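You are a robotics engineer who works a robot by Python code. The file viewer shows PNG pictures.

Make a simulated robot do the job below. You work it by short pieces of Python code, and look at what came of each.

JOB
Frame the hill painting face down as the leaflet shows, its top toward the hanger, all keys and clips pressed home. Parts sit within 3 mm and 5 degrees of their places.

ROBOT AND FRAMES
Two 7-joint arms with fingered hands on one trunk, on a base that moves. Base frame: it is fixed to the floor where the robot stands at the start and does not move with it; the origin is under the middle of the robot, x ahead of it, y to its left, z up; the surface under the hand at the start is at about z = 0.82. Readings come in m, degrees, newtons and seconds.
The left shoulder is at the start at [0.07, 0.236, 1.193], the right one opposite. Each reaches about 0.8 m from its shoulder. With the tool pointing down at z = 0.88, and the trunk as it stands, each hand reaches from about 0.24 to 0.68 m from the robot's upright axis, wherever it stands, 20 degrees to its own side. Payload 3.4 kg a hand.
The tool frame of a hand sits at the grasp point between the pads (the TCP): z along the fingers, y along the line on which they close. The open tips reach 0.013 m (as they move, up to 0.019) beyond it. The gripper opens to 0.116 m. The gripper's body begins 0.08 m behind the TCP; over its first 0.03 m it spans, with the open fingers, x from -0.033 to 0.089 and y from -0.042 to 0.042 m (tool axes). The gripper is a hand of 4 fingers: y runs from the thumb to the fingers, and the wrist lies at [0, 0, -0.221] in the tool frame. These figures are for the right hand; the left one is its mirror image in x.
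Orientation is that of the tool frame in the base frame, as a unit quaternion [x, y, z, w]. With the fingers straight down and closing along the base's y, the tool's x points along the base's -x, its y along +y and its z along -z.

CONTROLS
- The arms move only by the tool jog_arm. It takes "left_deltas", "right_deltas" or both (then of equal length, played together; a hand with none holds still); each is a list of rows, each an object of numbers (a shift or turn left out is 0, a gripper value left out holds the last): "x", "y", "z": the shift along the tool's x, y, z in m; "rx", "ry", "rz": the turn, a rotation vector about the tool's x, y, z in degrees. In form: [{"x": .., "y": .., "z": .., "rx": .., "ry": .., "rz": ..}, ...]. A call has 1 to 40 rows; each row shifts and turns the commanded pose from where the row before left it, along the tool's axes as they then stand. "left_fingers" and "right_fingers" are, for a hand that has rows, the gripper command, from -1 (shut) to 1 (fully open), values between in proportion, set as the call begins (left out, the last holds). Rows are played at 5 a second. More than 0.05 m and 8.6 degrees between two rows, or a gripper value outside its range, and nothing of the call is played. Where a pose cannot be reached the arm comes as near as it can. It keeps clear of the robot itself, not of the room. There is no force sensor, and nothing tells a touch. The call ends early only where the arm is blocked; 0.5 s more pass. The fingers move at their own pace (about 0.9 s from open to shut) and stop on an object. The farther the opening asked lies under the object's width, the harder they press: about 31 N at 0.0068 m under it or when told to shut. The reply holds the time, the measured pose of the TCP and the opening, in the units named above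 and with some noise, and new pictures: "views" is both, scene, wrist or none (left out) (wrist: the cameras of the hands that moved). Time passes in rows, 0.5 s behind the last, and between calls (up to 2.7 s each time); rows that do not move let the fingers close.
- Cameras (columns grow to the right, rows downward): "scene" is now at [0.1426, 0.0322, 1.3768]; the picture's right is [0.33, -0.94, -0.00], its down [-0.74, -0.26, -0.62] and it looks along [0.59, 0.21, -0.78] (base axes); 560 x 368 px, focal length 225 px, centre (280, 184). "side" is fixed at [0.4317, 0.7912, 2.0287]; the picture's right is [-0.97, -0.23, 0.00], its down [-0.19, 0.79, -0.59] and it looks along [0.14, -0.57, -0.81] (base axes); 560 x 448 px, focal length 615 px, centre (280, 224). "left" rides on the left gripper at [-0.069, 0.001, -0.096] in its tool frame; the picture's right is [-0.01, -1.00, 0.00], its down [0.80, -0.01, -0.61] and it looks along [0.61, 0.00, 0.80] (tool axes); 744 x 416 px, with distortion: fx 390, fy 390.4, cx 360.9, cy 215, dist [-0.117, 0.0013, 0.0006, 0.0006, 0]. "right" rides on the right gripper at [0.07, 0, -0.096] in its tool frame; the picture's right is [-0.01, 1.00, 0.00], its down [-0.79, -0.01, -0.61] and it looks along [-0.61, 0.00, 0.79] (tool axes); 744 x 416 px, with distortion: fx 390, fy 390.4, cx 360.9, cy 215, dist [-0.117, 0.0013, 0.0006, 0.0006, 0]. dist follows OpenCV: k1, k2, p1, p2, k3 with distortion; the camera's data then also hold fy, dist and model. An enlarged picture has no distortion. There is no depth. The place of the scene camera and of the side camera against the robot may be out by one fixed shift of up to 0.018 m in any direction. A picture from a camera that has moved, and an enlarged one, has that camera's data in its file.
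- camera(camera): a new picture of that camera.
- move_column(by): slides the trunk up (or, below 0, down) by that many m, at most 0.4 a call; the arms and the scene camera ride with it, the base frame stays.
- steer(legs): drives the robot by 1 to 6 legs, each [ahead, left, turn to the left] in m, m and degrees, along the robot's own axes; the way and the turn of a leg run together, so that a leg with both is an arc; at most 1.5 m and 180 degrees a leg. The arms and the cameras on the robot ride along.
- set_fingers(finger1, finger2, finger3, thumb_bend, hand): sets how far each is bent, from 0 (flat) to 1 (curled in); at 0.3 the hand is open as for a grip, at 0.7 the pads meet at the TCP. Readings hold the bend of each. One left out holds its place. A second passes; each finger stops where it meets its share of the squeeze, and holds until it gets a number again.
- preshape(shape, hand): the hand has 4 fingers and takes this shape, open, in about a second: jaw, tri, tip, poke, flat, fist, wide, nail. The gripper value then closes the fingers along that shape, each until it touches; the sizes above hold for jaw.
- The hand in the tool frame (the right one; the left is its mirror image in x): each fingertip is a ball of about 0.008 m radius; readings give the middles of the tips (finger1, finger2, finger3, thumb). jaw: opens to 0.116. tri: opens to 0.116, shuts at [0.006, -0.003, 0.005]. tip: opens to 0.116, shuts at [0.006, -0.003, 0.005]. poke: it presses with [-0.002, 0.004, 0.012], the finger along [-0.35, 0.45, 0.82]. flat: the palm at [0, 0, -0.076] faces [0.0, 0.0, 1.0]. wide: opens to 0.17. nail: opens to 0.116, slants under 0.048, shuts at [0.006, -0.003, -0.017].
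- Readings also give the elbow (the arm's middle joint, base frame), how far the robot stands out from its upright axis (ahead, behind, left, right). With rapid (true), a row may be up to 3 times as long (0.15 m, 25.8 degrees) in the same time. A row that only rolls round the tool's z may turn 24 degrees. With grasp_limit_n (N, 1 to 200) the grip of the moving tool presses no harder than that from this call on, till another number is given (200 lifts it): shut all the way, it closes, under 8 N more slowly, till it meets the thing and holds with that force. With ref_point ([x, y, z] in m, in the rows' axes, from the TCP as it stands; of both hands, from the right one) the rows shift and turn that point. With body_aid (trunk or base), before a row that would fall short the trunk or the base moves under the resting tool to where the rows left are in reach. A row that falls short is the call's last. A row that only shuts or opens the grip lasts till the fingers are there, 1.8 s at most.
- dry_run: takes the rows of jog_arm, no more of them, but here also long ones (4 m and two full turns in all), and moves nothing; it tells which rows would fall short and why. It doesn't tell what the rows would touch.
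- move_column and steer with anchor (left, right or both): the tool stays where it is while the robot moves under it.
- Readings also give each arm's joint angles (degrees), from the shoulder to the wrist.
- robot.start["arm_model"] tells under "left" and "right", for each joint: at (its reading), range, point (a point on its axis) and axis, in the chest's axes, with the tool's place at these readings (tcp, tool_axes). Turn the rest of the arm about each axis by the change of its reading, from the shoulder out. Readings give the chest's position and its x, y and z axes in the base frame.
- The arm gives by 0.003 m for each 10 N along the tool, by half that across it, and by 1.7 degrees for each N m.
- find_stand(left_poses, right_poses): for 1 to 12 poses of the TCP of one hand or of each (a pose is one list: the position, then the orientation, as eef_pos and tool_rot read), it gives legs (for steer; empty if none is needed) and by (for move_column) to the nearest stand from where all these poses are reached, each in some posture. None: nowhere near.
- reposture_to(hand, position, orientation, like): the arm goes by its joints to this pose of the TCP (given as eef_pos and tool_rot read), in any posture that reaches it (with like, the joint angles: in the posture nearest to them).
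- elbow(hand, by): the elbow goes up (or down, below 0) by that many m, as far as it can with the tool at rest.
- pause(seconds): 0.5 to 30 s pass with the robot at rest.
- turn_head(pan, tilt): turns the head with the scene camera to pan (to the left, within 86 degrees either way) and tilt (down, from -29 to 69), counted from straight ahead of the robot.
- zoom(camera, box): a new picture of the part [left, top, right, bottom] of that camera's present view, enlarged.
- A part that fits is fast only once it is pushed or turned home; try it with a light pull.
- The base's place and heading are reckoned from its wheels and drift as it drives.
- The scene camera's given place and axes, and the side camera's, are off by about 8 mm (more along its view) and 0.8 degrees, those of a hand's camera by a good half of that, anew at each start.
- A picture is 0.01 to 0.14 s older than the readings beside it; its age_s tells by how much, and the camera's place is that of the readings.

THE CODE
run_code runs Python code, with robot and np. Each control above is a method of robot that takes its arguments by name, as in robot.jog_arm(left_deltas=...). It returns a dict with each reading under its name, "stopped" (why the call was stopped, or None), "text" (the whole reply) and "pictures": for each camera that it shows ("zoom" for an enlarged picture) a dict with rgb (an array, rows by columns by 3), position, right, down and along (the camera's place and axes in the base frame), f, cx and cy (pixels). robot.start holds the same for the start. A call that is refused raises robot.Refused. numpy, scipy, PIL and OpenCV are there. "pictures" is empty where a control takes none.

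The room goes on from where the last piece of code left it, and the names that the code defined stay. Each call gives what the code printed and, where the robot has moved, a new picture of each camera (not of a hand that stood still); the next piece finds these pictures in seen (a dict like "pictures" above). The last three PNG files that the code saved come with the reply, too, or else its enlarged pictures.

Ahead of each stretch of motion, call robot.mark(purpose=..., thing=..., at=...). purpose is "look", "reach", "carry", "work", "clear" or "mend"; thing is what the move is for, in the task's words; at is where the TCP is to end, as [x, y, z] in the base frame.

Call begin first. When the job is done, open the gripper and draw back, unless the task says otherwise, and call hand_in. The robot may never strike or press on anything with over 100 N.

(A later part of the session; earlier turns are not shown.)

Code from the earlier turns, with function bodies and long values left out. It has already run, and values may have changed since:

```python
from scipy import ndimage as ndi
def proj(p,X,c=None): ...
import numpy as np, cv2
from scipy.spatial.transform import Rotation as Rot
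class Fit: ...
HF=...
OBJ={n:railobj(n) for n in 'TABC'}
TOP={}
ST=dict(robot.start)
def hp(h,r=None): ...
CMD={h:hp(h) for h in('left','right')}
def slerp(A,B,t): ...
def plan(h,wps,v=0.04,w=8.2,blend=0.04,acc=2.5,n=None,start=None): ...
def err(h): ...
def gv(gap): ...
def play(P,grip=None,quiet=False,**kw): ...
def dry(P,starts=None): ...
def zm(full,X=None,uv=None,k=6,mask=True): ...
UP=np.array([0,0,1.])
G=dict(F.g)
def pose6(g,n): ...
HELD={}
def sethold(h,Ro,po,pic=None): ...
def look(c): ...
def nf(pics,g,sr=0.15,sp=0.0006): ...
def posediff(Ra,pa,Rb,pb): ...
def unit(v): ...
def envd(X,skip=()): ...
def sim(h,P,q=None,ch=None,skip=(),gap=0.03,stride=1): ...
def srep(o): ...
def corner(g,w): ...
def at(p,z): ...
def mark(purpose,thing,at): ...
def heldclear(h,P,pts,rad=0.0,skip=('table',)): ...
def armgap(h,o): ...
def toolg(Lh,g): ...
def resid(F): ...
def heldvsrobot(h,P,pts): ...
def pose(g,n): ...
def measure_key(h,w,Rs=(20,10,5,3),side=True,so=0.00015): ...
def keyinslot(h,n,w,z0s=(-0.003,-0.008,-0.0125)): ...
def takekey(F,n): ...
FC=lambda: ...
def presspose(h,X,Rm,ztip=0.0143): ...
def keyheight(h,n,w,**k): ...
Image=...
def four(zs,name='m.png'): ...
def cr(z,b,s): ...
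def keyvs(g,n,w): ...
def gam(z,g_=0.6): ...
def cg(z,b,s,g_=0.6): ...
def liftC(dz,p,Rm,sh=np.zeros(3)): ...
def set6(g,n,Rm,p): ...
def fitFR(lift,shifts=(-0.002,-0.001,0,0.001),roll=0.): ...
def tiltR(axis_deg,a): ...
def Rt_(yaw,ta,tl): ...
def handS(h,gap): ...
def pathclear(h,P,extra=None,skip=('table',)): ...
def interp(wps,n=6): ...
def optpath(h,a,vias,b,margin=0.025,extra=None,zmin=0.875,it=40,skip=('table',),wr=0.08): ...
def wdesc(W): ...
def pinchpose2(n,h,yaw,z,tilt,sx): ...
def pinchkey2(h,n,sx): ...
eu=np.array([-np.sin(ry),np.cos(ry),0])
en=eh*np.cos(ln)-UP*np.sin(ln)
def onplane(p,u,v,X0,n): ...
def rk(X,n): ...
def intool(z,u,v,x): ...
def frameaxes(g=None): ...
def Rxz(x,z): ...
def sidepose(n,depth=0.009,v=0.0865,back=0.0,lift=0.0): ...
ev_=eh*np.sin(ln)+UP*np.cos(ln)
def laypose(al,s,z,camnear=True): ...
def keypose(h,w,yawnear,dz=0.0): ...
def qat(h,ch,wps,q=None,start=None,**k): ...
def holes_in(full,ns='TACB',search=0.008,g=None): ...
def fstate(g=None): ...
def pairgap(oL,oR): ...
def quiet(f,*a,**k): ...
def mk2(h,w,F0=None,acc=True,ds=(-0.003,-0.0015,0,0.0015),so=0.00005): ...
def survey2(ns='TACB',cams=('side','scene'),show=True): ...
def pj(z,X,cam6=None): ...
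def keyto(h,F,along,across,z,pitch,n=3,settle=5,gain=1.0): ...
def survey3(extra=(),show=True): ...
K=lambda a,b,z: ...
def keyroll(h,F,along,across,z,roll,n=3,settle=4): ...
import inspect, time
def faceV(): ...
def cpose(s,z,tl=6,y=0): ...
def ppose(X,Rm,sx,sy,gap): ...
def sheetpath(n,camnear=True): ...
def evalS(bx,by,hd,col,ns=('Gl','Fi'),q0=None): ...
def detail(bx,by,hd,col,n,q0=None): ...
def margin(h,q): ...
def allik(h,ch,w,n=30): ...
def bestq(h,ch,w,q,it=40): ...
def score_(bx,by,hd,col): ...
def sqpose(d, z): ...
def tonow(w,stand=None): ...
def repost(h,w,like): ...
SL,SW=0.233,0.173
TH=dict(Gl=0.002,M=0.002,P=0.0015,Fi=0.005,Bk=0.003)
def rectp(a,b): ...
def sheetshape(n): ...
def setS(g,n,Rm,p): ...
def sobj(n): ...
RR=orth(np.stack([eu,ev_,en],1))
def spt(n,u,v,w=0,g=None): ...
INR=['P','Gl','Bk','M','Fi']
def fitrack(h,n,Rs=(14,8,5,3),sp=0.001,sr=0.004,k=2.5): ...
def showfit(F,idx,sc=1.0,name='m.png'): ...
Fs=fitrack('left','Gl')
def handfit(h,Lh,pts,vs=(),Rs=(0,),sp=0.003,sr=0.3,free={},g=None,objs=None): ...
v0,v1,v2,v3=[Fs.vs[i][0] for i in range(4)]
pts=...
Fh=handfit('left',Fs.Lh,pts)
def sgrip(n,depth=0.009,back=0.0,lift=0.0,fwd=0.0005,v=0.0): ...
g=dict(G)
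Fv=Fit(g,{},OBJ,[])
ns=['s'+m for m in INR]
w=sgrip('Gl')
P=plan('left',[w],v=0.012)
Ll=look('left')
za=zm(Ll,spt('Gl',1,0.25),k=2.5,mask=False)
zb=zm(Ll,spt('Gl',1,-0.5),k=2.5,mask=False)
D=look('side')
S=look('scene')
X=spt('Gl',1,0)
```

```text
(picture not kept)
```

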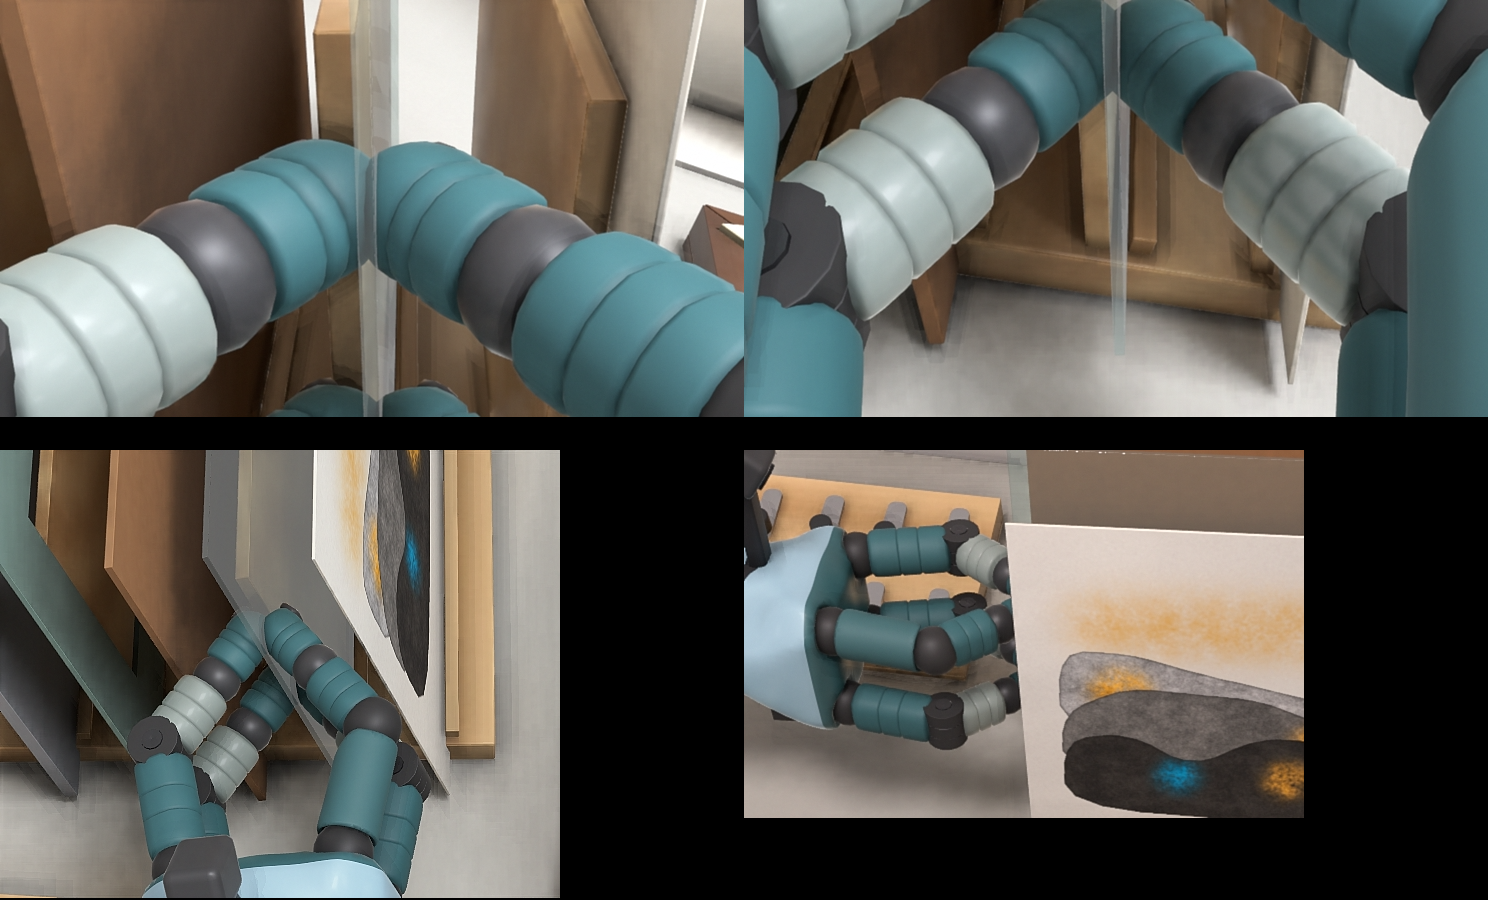

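```python
old=Fs.vs[5][0]; new=zm(look('side'),spt('Gl',1,0.6),k=5,mask=False); old2=Fs.vs[6][0]; new2=zm(look('side'),spt('Gl',-0.9,0.8),k=5,mask=False); old3=Fs.vs[7][0]; new3=zm(look('side'),spt('Gl',1,-0.6),k=5,mask=False)
W=Image.new('RGB',(1680,896))
for i,z in enumerate([old,old2,old3,new,new2,new3]): W.paste(Image.fromarray(z['rgb']),(560*(i%3),448*(i//3)))
W.save('m.png')
```

```text
at 329 s; pictures: t.png, m.png
```

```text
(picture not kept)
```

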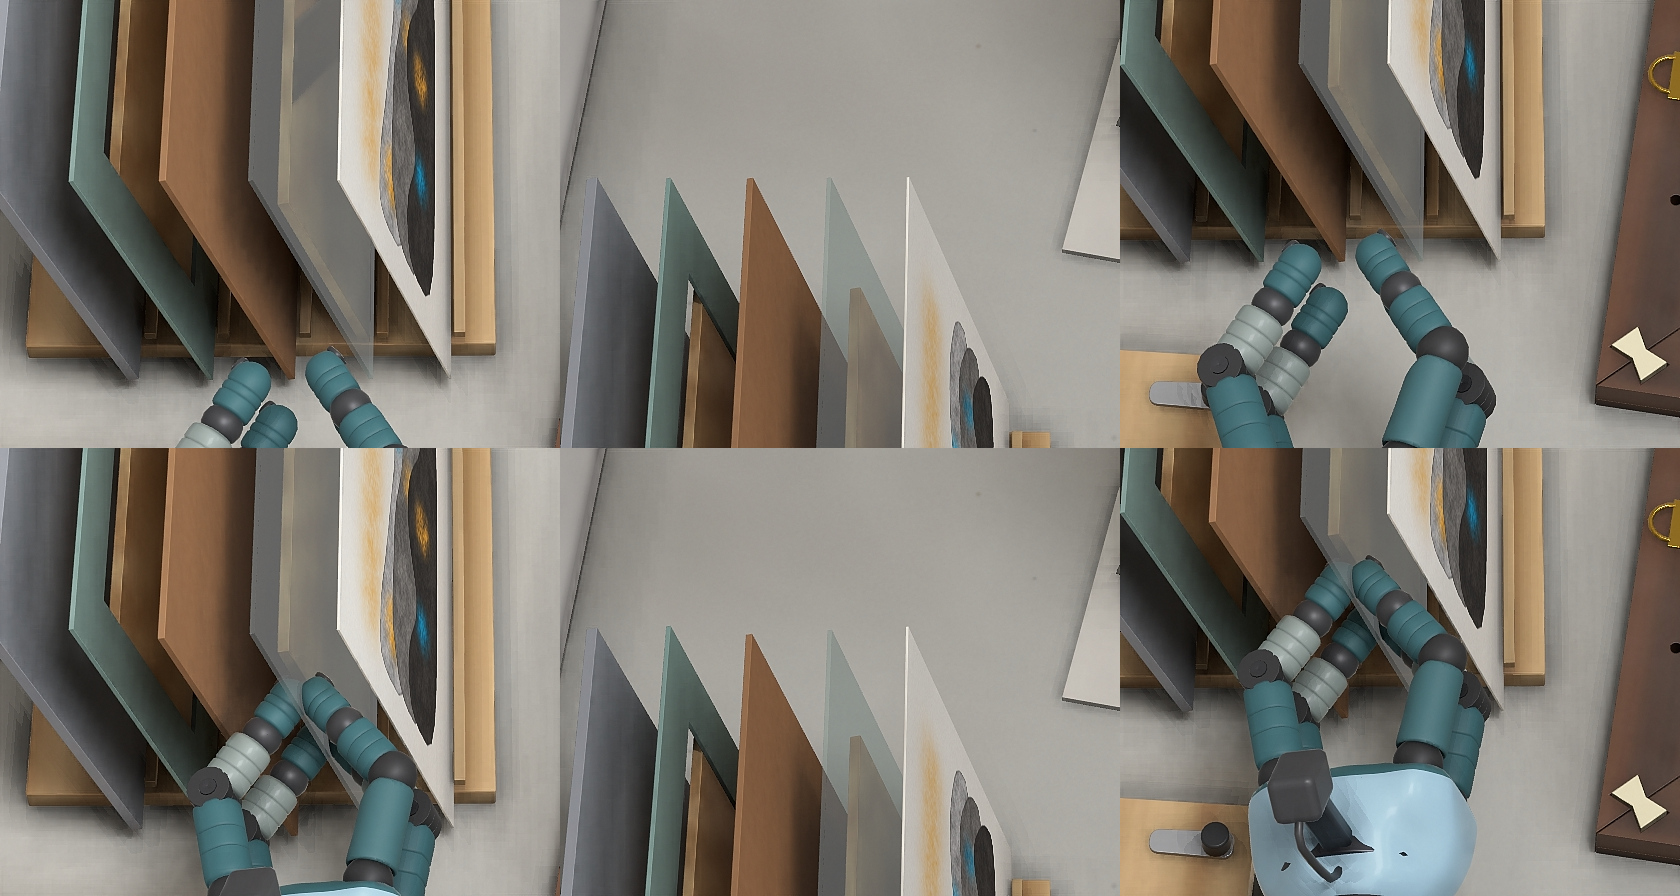

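```python
def surveysheets(ms,Rs=(14,8,5,3),show=None):
    D=look('side'); S=look('scene'); ns=['s'+m for m in ms]; mid=ms[len(ms)//2]
    vs=[(zm(D,spt(mid,u,v),k=5),ns) for u,v in((1,0.5),(-0.9,0.7),(1,-0.6))]+[(zm(S,spt(mid,u,0.6),k=4.5),ns) for u in(0.8,-0.8)]+[(zm(S,corner(G,w)*0.8+FC()*0.2,k=5),list('TACB')) for w in('FL','FR')]
    g=dict(G); fr=nf([v[0] for v in vs],g,0.2,0.002)
    for m in ns: fr.update({m+'px':0.002,m+'py':0.004,m+'pz':0.0005}); fr.update({m+'rx':0.004,m+'ry':0.015,m+'rz':0.01})
    F=Fit(g,fr,{k_:OBJ[k_] for k_ in ns+list('TACB')},vs); F.run(Rs,step=12); F.vs=vs
    for n in ms:
        Rs_,ps=pose6(F.g,'s'+n); print(n,(RR.T@(ps-(TOP[n][0]+TOP[n][1])/2+ev_*SW/2)*1000).round(1),np.degrees(Rot.from_matrix(RR.T@Rs_).as_rotvec()).round(2))
    if show: showfit(F,show)
    return F
Fs=surveysheets(INR,show=[0,1,3,4]); print(ST['time_s'])
Ll=look('left'); Image.fromarray(Ll['rgb']).save('a.png')
```

```text
P [ 1.  -0.1  0.1] [ 0.74 -0.06  0.15]
Gl [ 1.9 -0.1 -0.1] [ 0.36 -0.01 -0.01]
Bk [ 3.1 -0.3  1.1] [ 0.7  -0.06 -0.08]
M [1.3 0.8 0.5] [ 0.29 -0.11  0.02]
Fi [2.2 0.2 0.4] [1.22 0.05 0.3 ]
324.5
at 336 s; pictures: t.png, m.png, a.png
```

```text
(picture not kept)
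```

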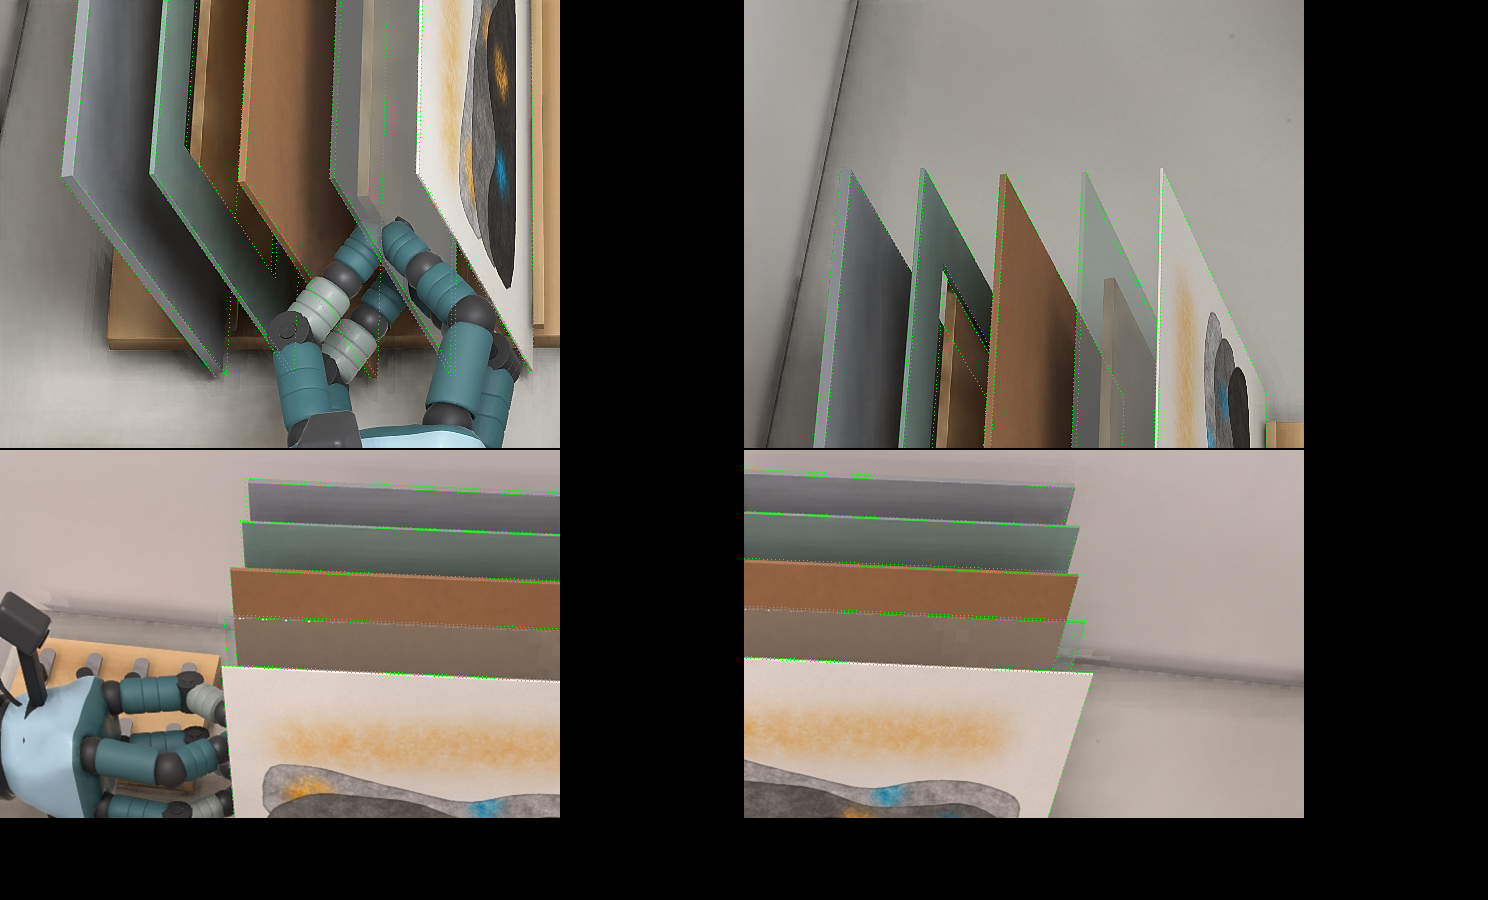

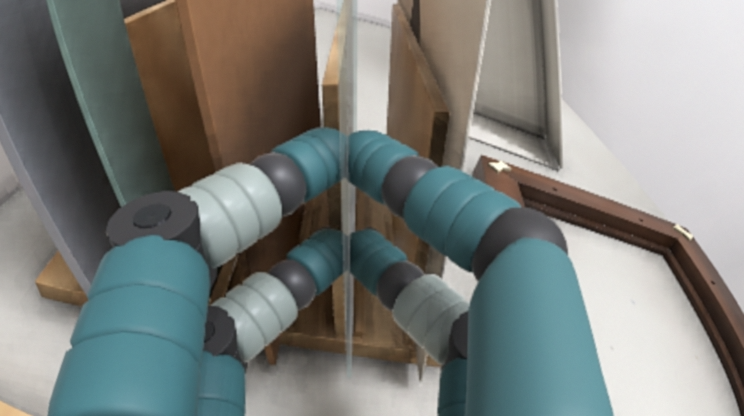

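```python
for n in INR: setS(G,n,*pose6(Fs.g,'s'+n))
p,Rm=CMD['left']; sethold('left',*pose6(G,'sGl'),dict(tcp=p,Rt=Rm)); print(HELD['left'][1]*1000)
P=plan('left',[(p+ev_*0.04-en*0.002,Rm)],v=0.02)
mark('carry','glass',laypose(35,0.175,0.847)[0].tolist())
play({'left':P},quiet=True); print(err('left'),ST['left_fingertips'],ST['time_s'])
Ll=look('left'); D=look('side'); S=look('scene'); X=spt('Gl',0,0)+ev_*0.04
four([Ll,zm(Ll,X+eu*0.11,k=2.5,mask=False),zm(D,X,k=3,mask=False),zm(S,X,k=3,mask=False)])
```

```text
[  0.0699   0.4438 110.5633]
(array([ 2.7316,  1.1764, -2.6782]), array([ 0.2102, -0.0985,  0.3709])) [[-0.0184, 0.006, 0.0039], [0.0189, 0.0045, 0.0039], [0.0191, -0.0062, 0.0039], [-0.019, -0.0044, 0.0029]] 337.5
at 339 s; pictures: scene, left, side, t.png, m.png
```

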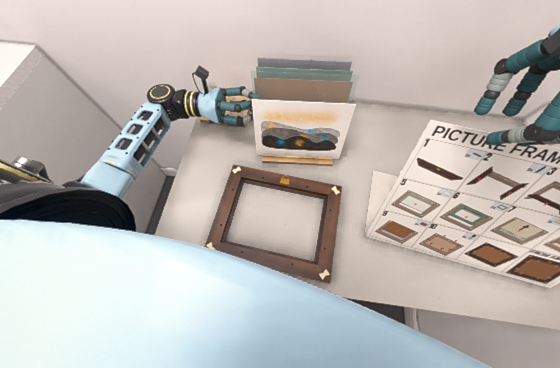

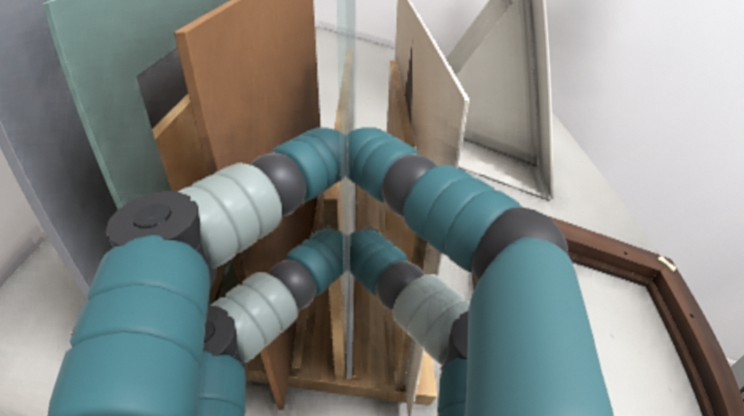

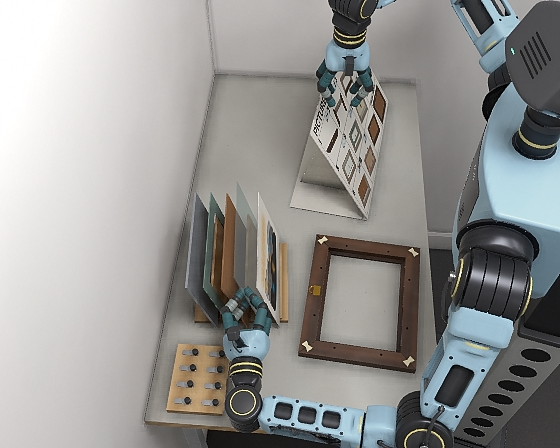

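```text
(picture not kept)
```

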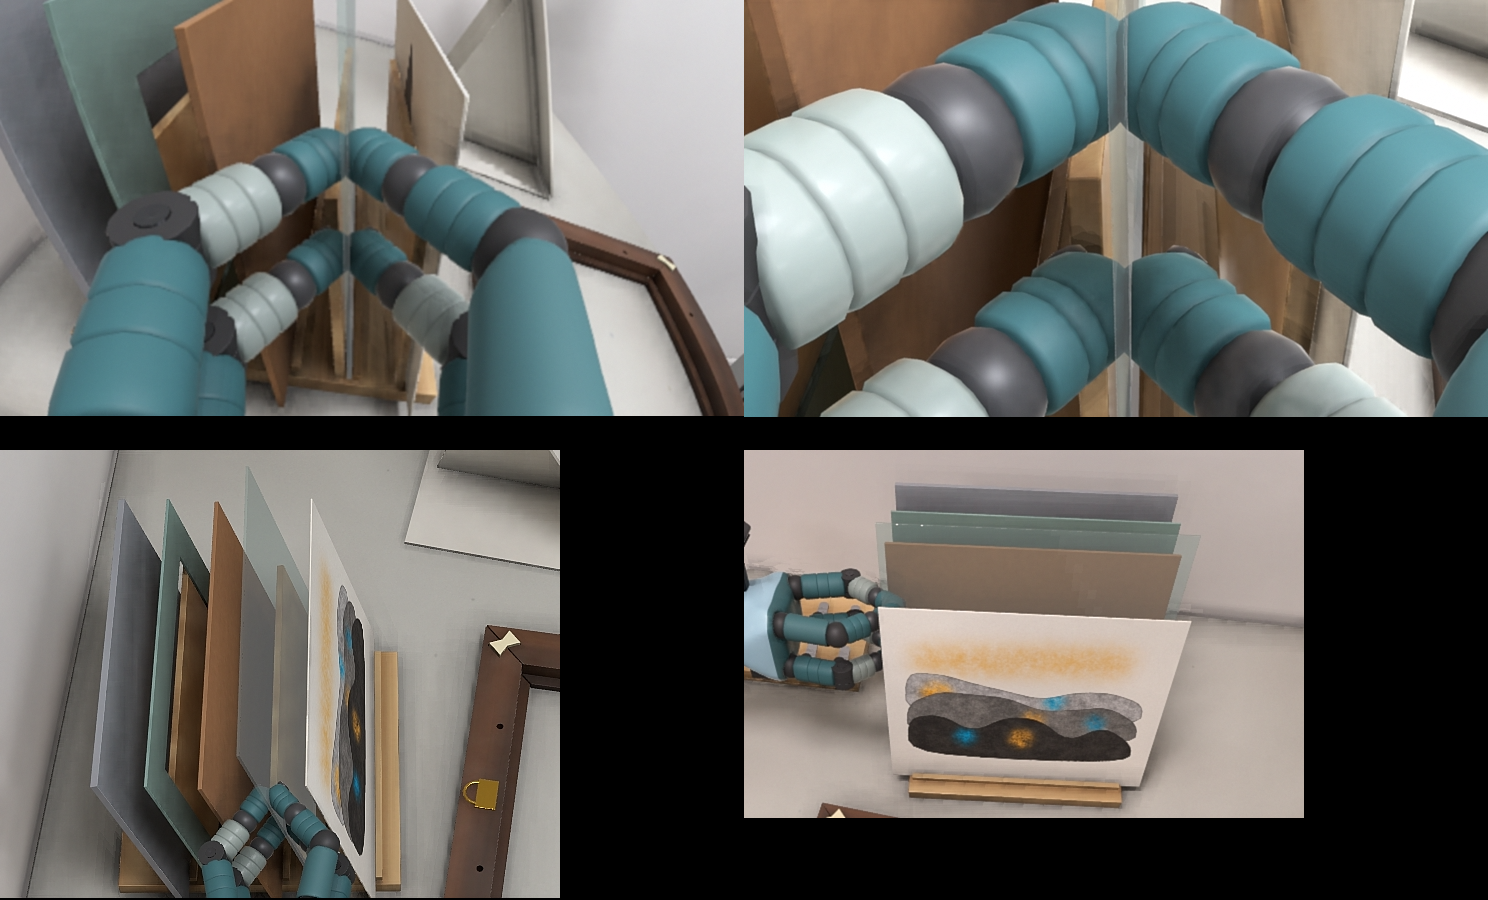

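```python
fc,fx,fy=frameaxes(); top=fc[2]
def recess(g=None):
    g=g or G; L={}
    for n in 'TACB':
        Rr,pr=pose(g,n); L[n]=(pr+Rr[:,1]*g['W'],Rr[:,1])
    def X(a,b): A=np.stack([L[a][1][:2],L[b][1][:2]]); return at(np.linalg.solve(A,[L[a][1][:2]@L[a][0][:2],L[b][1][:2]@L[b][0][:2]]),g['zt']+g['H'])
    return dict(FL=X('T','A'),FR=X('T','C'),NL=X('B','A'),NR=X('B','C'))
def setframe():
    global fc,fx,fy,top
    Rc=recess(); fc=np.mean(list(Rc.values()),0); fy=unit(Rc['FL']-Rc['FR']+Rc['NL']-Rc['NR']); fx=np.cross(fy,UP); top=fc[2]
    print('recess',{k:(np.array([(v-fc)@fx,(v-fc)@fy])*1000).round(1).tolist() for k,v in Rc.items()},fc.round(4))
setframe()
def fcoord(X): return (np.array([(X-fc)@fx,(X-fc)@fy,X[2]-top])*1000).round(1)
sheetpts=np.array([[u*SL/2,v*SW/2,0] for u in np.linspace(-1,1,7) for v in np.linspace(-1,1,5)])
p,Rm=CMD['left']; up=(p+ev_*0.15-en*0.002,Rm); ov=laypose(8,0.158,0.975); mid=(np.array([0.555,0.245,1.115]),slerp(Rm,ov[1],0.45))
P=plan('left',[up,mid,ov],v=0.035,w=7,blend=0.03); o=sim('left',P,gap=0.002,skip=('sGl',))
print(len(P),srep(o),armgap('left',o),heldclear('left',P,sheetpts,skip=('sGl',)),heldvsrobot('left',P,sheetpts)); print(dry({'left':P}))
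print([heldclear('left',[w],sheetpts,skip=('sGl',)).get('sP') for w in P])
```

```text
recess {'FL': [88.3, 118.4], 'FR': [88.4, -118.4], 'NL': [-88.3, 118.1], 'NR': [-88.4, -118.0]} [0.4192 0.0964 0.8402]
22 ({'e': 0.0, 'lim': 3.6, 'sP': 0.01, 'sBk': 0.016, 'sM': 0.026, 'sFi': 0.048, 'table': 0.076}, [-34.0, 9.0, 41.0, 120.0, 112.0, -111.0, -86.0]) 0.348 {'sP': 0.023, 'sBk': 0.032, 'table': 0.059} (0.138, 0.058)
every row is in reach
[0.028, 0.028, 0.027, 0.027, 0.026, 0.03, 0.025, 0.023, 0.024, 0.027, 0.033, 0.038, 0.038, 0.038, 0.044, 0.054, None, None, None, None, None, None]
at 342 s; pictures: scene, side
```

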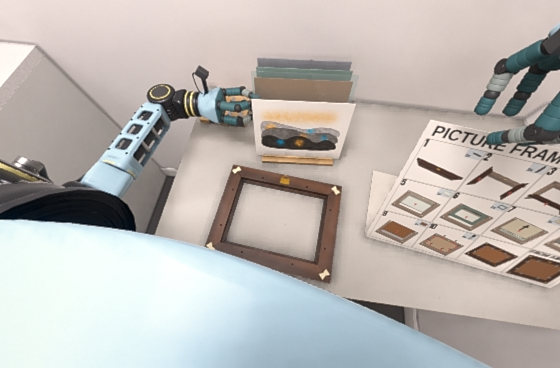

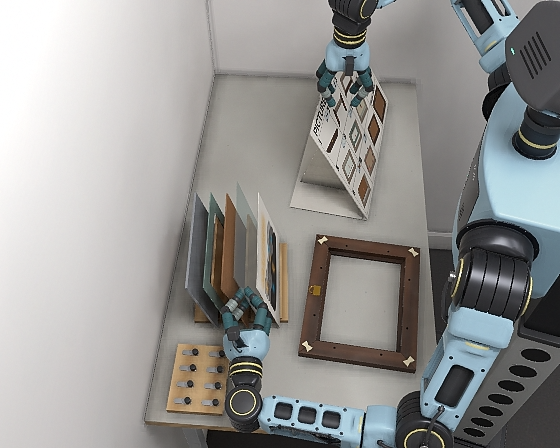

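```python
def droopclear(h,P,skip,dr=20):
    out={}; Rh,ph=HELD[h]; Xt=sheetpts@Rh.T+ph
    for p,Rm in P:
        d=np.radians(dr)*Rm[2,1]; X=(Xt@Rot.from_rotvec([d,0,0]).as_matrix().T)@Rm.T+p
        for k,v in envd(X,skip).items():
            if k not in skip: out[k]=min(out.get(k,9),v.min())
    return {k:round(float(v),3) for k,v in out.items() if v<0.06}
mid=(np.array([0.545,0.245,1.11]),slerp(Rm,ov[1],0.3))
P=plan('left',[up,mid,ov],v=0.035,w=7.5,blend=0.03); print(len(P),droopclear('left',P,('sGl',)),droopclear('left',P,('sGl',),0),heldvsrobot('left',P,sheetpts),srep(sim('left',P,gap=0.002,skip=('sGl',))))
r=dry({'left':P}); print(r)
if 'every row' in r:
    play({'left':P+[P[-1]]},quiet=True); print(err('left'),ST['left_fingertips'],ST['left_joint angles'],ST['time_s'])
```

```text
21 {'sP': 0.019, 'sBk': 0.014, 'sM': 0.048, 'table': 0.048} {'sP': 0.019, 'sBk': 0.032, 'table': 0.059} (0.142, 0.058) ({'e': 0.0, 'lim': 3.446, 'sP': 0.01, 'sBk': 0.016, 'sM': 0.026, 'sFi': 0.048, 'table': 0.076}, [-34.0, 9.0, 41.0, 120.0, 112.0, -112.0, -86.0])
every row is in reach
(array([ 1.374 , -1.1628, -0.5   ]), array([ 0.2019, -0.054 ,  0.4188])) [[-0.0187, 0.0062, 0.0027], [0.0189, 0.0045, 0.0039], [0.0191, -0.0062, 0.0039], [-0.0193, -0.0056, 0.0027]] [-43.4, 20.3, 36.2, 120.0, 119.1, -98.3, -92.0] 349.2
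at 349 s; pictures: scene, left, side
```

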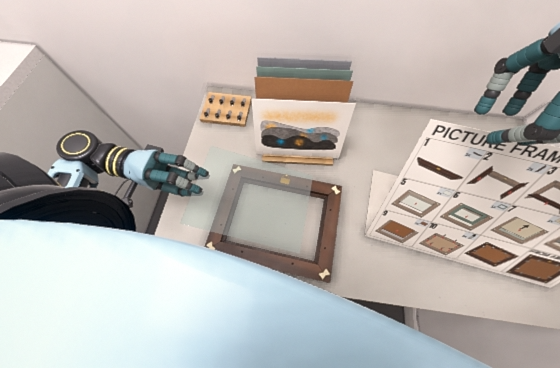

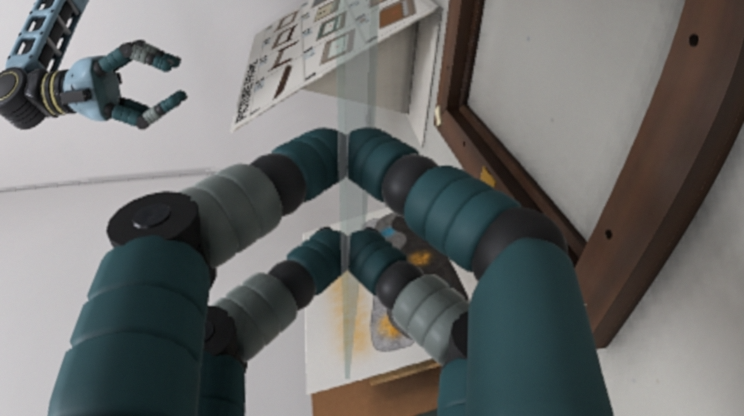

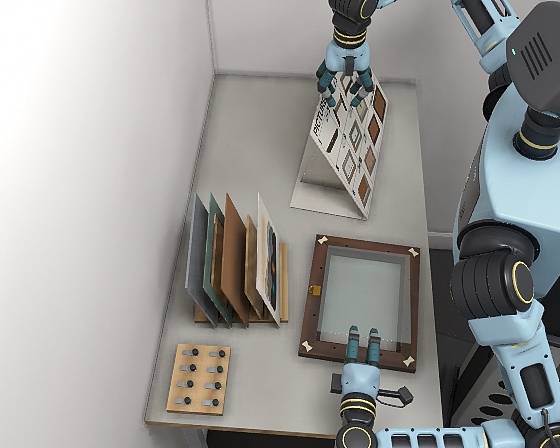

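```python
def fitsheet(n,R0,p0,Rs=(20,10,5,3),sp=0.004,sr=0.04,cams=('side','scene','right'),rails=True,show=None,thr=1.2,so=0.0003):
    g=dict(G); setS(g,n,R0,p0); k='s'+n; vs=[]; full={c:look(c) for c in cams}
    cs=[spt(n,u*0.85,v*0.75,0,g) for u in(-1,1) for v in(-1,1)]
    for c,f in full.items():
        H,W=f['rgb'].shape[:2]
        for X in cs:
            u,v=proj(f,X)[0]
            if 10<u<W-10 and 10<v<H-10:
                z=zm(f,X,k=6); vs.append((z,[k]+list('TACB')))
                if c=='scene':
                    im=z['rgb'].astype(int); z['mask']=z['mask']|ndi.binary_dilation((im[...,2]-im[...,0]>25),iterations=8)
                if n in('Gl','M'): 
                    im=z['rgb'].astype(int); z['mask']=ndi.binary_dilation(ndi.binary_opening((im[...,2]-im[...,0]>22)&(im[...,2]>im[...,1]-4),iterations=2),iterations=10)
    fr=nf([v[0] for v in vs],g,0.2,0.002); ob={a:OBJ[a] for a in [k]+list('TACB')}
    F=Fit(g,fr,ob,[(z,list('TACB')) for z,_ in vs if z['cam']!='side']); 
    for z,_ in vs: z['occ']=[k]
    F.run((16,8,4),step=14); g=F.g
    for z,_ in vs: z['occ']=[]
    sp=np.broadcast_to(sp,3); sr=np.broadcast_to(sr,3); fs={k+'px':sp[0],k+'py':sp[1],k+'pz':sp[2],k+'rx':sr[0],k+'ry':sr[1],k+'rz':sr[2]}
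    vv=[]
    for z,_ in vs: z['occ']=list('TACB'); vv.append((z,[k]))
    F=Fit(g,fs,ob,vv); F.run(Rs,step=8,thr=thr); F.vs=vs; F.n=n; F.R,F.p=pose6(F.g,k); srep2(F)
    if show is not None: showgrid(F,show)
    return F
def srep2(F):
    n=F.n; cs={}
    for u in(1,-1):
        for v in(1,-1):
            X=spt(n,u,v,0,F.g); X=X-UP*TH[n]/2; cs[('F' if (X-fc)@fx>0 else 'N')+('L' if u*F.R[:,0]@fy>0 else 'R')]=fcoord(X).tolist()
    a=F.R[:,0]*np.sign(F.R[:,0]@fy); b=F.R[:,1]*np.sign(F.R[:,1]@fx); F.cs=cs
    print(cs,'slope',round(np.degrees(np.arcsin(a[2])),1),'yaw',round(np.degrees(np.arctan2(-a@fx,a@fy)),2),'roll',round(np.degrees(np.arcsin(b[2])),2)); print('  ',[(x[0],x[2],x[3]) for x in resid(F)])
def showgrid(F,idx,name='m.png',draw=True):
    idx=[i for i in idx if i<len(F.vs)]; W=Image.new('RGB',(1860,448*((len(idx)+2)//3)))
    for j,i in enumerate(idx):
        z,ns=F.vs[i]; im=F.draw(z,ns[:1],scale=1) if draw else Image.fromarray(z['rgb']); W.paste(im.crop(((im.width-620)//2,0,(im.width+620)//2,448)) if im.width>620 else im,(620*(j%3),448*(j//3)))
    W.save(name)
p,Rm=CMD['left']; Rh,ph=HELD['left']; dR=Rot.from_rotvec([np.radians(2.5),0,0]).as_matrix()
t0=time.time(); F=fitsheet('Gl',Rm@dR@Rh,p+Rm@dR@ph,Rs=(30,15,8,4,3),show=[0,1,2,3,4,5,7,8,9]); print(time.time()-t0,[v[0]['cam'] for v in F.vs])
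```

```text
{'NL': [-86.8, 161.1, 135.2], 'FL': [86.2, 163.1, 134.2], 'NR': [-84.4, -66.9, 87.1], 'FR': [88.6, -64.9, 86.2]} slope 11.9 yaw 0.6 roll -0.32
   [('si', 84, 0.34), ('si', 69, 0.5), ('si', 79, 0.36), ('si', 81, 0.85), ('sc', 80, 0.86), ('sc', 76, 0.41), ('sc', 64, 0.32), ('sc', 64, 1.11), ('ri', 59, 0.46), ('ri', 10, 2.46), ('ri', 63, 0.57), ('ri', 63, 0.4)]
19.98181915283203 ['side', 'side', 'side', 'side', 'scene', 'scene', 'scene', 'scene', 'right', 'right', 'right', 'right']
at 349 s; pictures: t.png, m.png
```

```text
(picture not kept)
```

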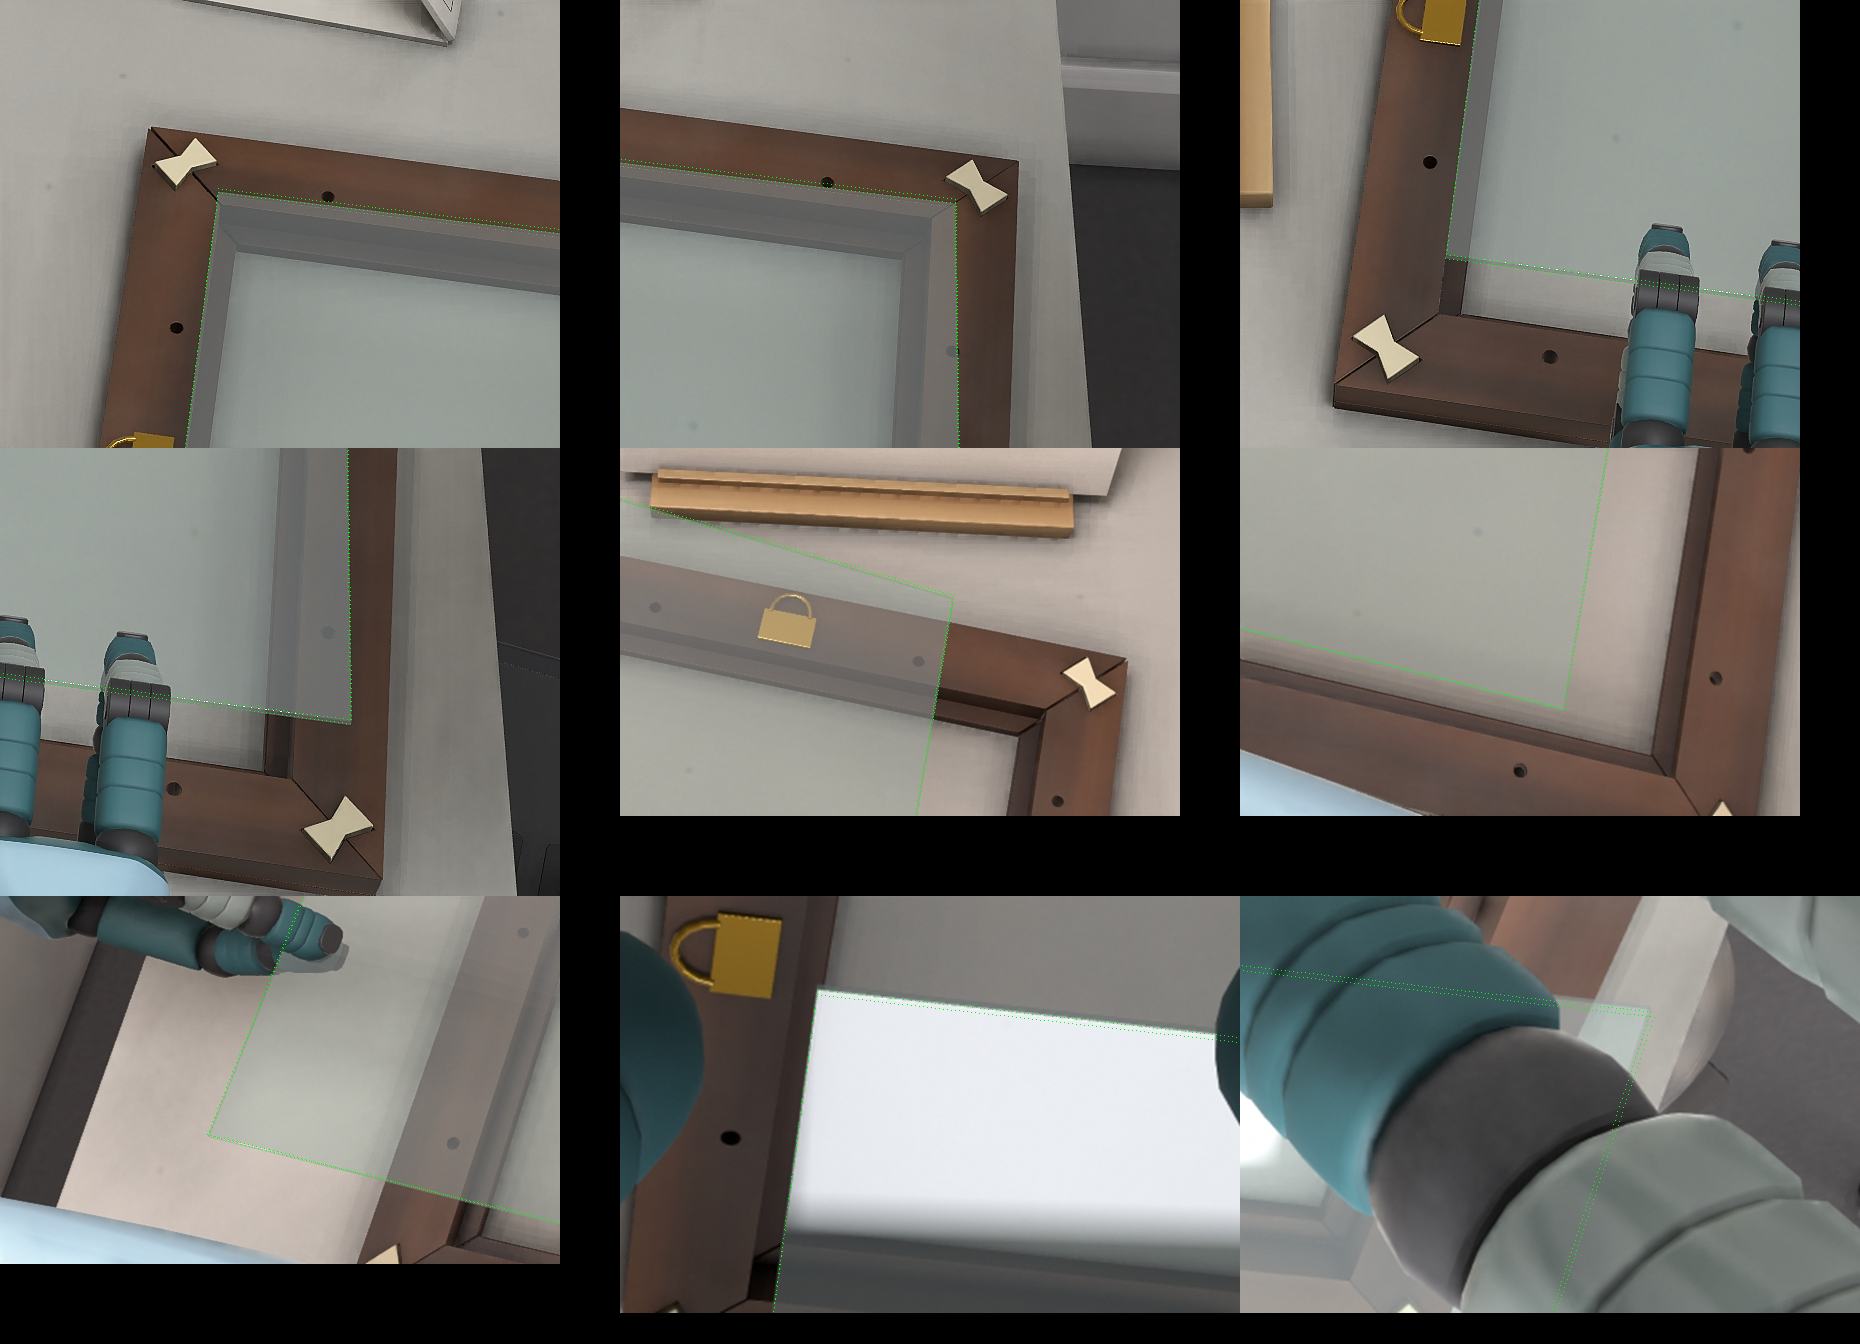

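```python
def sheetgoal(F,beta,slow,zlow,xoff=0.0):
    """pose of the sheet with its low (right) underside edge at slow,zlow"""
    b=np.radians(beta); sx=np.sign(F.R[:,0]@fy); sy=np.sign(F.R[:,1]@fx); X=fy*np.cos(b)+UP*np.sin(b); Rg=np.stack([X*sx,fx*sy,np.cross(X*sx,fx*sy)],1); N=np.cross(fx,X)
    return Rg,fc+fx*xoff+fy*slow+UP*zlow+X*SL/2+N*TH[F.n]/2
def toolto(h,F,Rg,pg):
    p,Rm=CMD[h]; dR=Rg@F.R.T; return pg+dR@(p-F.p),dR@Rm
def alpha(Rm): return np.degrees(np.arcsin(-Rm[2,2]))
p,Rm=CMD['left']; e=spt('Gl',1,0,0,F.g); print('edge in cmd tool',(Rm.T@(e-p)*1000).round(1))
w=toolto('left',F,*sheetgoal(F,19,-0.060,0.003)); print(fcoord(w[0]),alpha(w[1]))
P=plan('left',[w],v=0.025,w=5); print(len(P),dry({'left':P}))
Rg,pg=sheetgoal(F,19,-0.060,0.003)
play({'left':P+[P[-1]]},quiet=True); print(err('left'),ST['left_joint angles'])
F=fitsheet('Gl',Rg,pg,Rs=(14,8,4,3),sp=0.002,sr=0.015,show=[0,1,4,5,8,9])
```

```text
edge in cmd tool [-0.3  0.3 -4.2]
[  0.2 156.   78.4] 15.108350073297032
5 every row is in reach
(array([0.6823, 0.1203, 0.3925]), array([0.1734, 0.1696, 0.42  ])) [-42.6, 20.8, 31.9, 115.9, 109.6, -96.3, -97.5]
{'NL': [-87.3, 161.1, 80.2], 'FL': [85.7, 161.3, 80.9], 'NR': [-86.8, -58.4, 2.0], 'FR': [86.2, -58.2, 2.8]} slope 19.6 yaw 0.13 roll 0.25
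   [('si', 86, 0.37), ('si', 83, 0.37), ('si', 75, 0.82), ('si', 73, 0.58), ('sc', 86, 0.69), ('sc', 82, 0.64), ('sc', 68, 0.73), ('sc', 68, 0.67), ('ri', 78, 0.83), ('ri', 60, 2.3), ('ri', 53, 0.33), ('ri', 63, 0.64)]
at 351 s; pictures: scene, left, side, t.png, m.png
```

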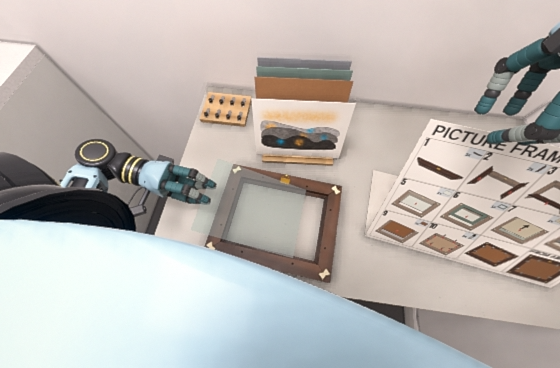

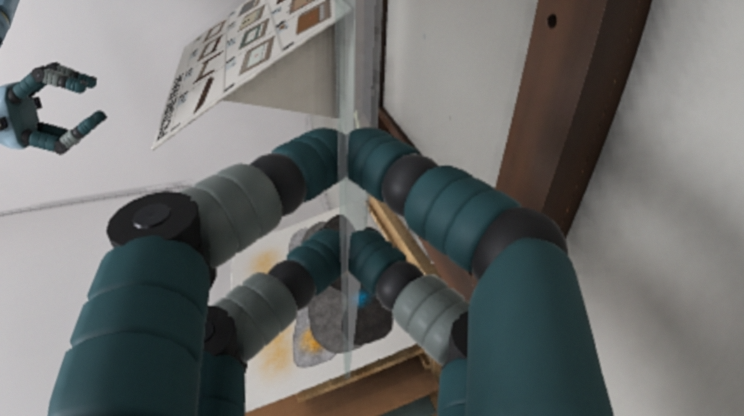

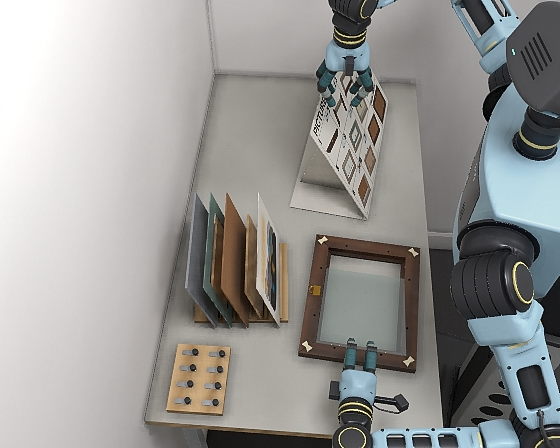

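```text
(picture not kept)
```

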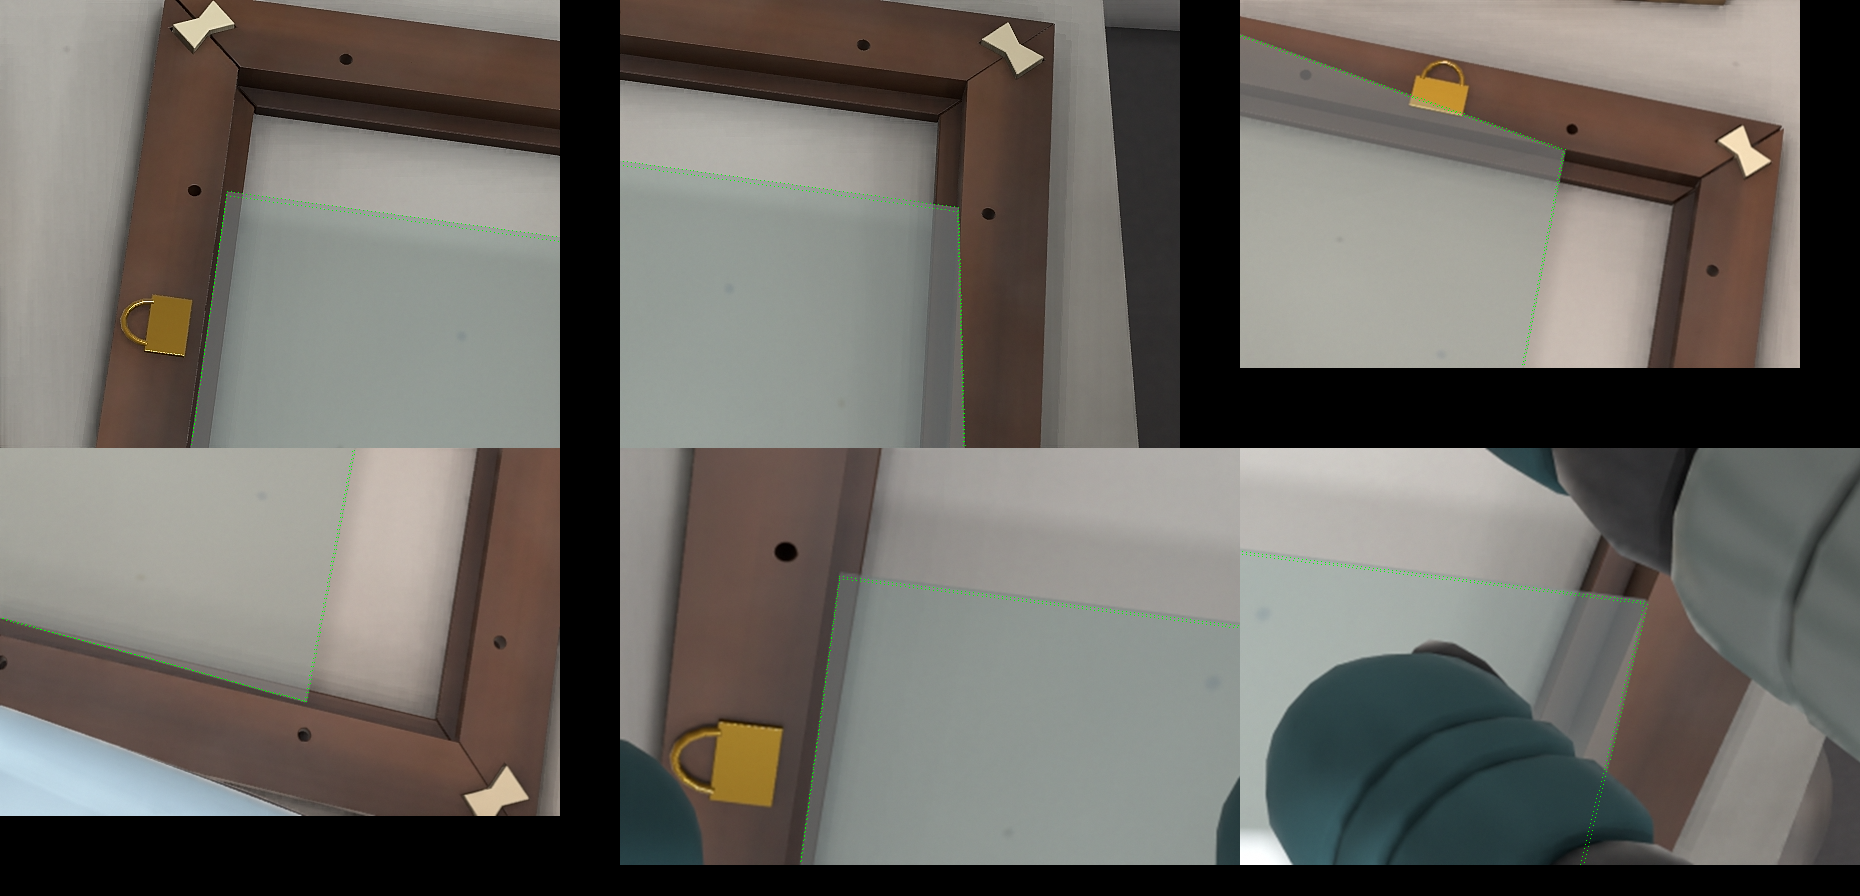

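```python
def hingepath(h,F,zrest,bend,aend,n=8,xoff=0.0):
    """from the present pose: low edge down to zrest, then hinge about it while the tool pitches to aend"""
    p,Rm=CMD[h]; b0=np.degrees(np.arcsin(abs(F.R[2,0]))); slow=(F.cs['NR'][1]+F.cs['FR'][1])/2000; Rg,pg=sheetgoal(F,b0,slow,zrest,xoff); w0=toolto(h,F,Rg,pg)
    pl=Rg.T@(w0[0]+w0[1]@[0,0,0.004]-pg); a0=alpha(w0[1]); P=[]
    for t in (1-np.cos(np.linspace(0,np.pi,n+1)[1:]))/2*0.5+np.linspace(0,1,n+1)[1:]*0.5:
        R2,p2=sheetgoal(F,b0+(bend-b0)*t,slow,zrest,xoff); Rt_2=Rot.from_rotvec(fx*np.radians((aend-a0)*t**1.3)).as_matrix()@w0[1]
        P.append((p2+R2@pl-Rt_2@[0,0,0.004],Rt_2))
    return w0,P,(R2,p2)
w0,P2,goal=hingepath('left',F,-0.0138,5.4,35); print(fcoord(w0[0]),[(fcoord(a).tolist(),round(alpha(b),1)) for a,b in P2])
P1=plan('left',[w0],v=0.008); print(len(P1),dry({'left':P1+P2}),srep(sim('left',P1+P2,gap=0.002,skip=('sGl',))))
```

```text
[  1.  155.6  62.2] [([1.0, 157.1, 58.0], np.float64(15.9)), ([1.0, 159.0, 51.9], np.float64(17.5)), ([1.0, 161.1, 44.5], np.float64(20.0)), ([1.0, 163.1, 36.2], np.float64(23.2)), ([1.0, 164.7, 27.8], np.float64(26.7)), ([1.0, 165.9, 20.2], np.float64(30.0)), ([1.0, 166.6, 14.0], np.float64(32.9)), ([1.0, 167.0, 9.6], np.float64(35.0))]
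5 every row is in reach ({'e': 0.0, 'lim': 18.146, 'table': -0.002}, [-45.0, 24.0, 28.0, 118.0, 91.0, -88.0, -97.0])
at 351 s; pictures: scene, side
```

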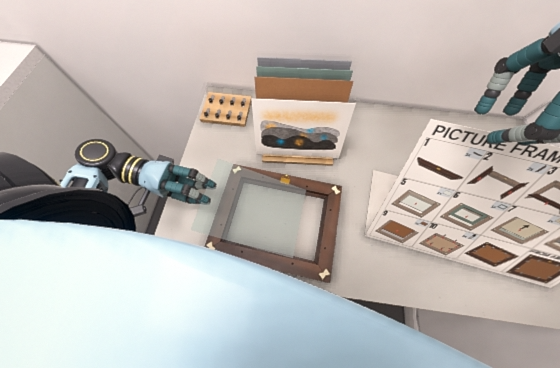

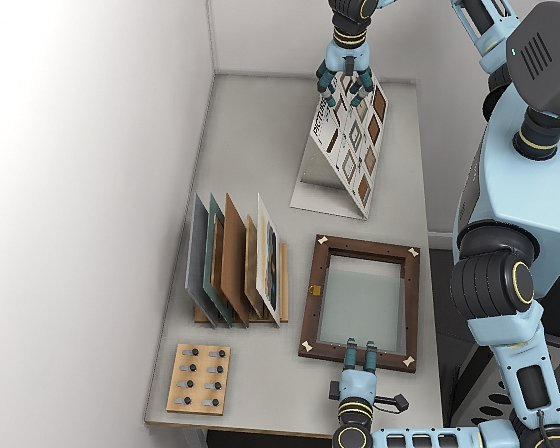

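```python
Ll=look('left'); Image.fromarray(gam(Ll)).resize((1488,832),Image.BICUBIC).save('m.png')
def it_(u,v,x):
    X=onplane(Ll,u,v,Ll['tcp']+Ll['Rt']@[x,0,0],Ll['Rt'][:,0]); return (Ll['Rt'].T@(X-Ll['tcp'])*1000).round(1)
for u,v,x in((378,155,-0.019),(408,180,-0.019),(520,250,-0.019),(565,248,-0.019),(610,400,-0.019),(372,255,0.019),(400,278,0.019),(465,335,0.019),(150,225,-0.019),(108,225,-0.019)): print(u,v,it_(u,v,x))
```

```text
378 155 [-19.   -9.    4.4]
408 180 [-19.  -16.3  -8.4]
520 250 [-19.  -37.5 -34.4]
565 248 [-19.  -47.8 -33.8]
610 400 [-19.  -41.9 -67.6]
372 255 [19.  -8.3  3.3]
400 278 [ 19.  -17.1  -7.1]
465 335 [ 19.  -33.9 -28.8]
150 225 [-19.   43.3 -27.8]
108 225 [-19.   53.8 -28. ]
at 351 s; pictures: m.png
```

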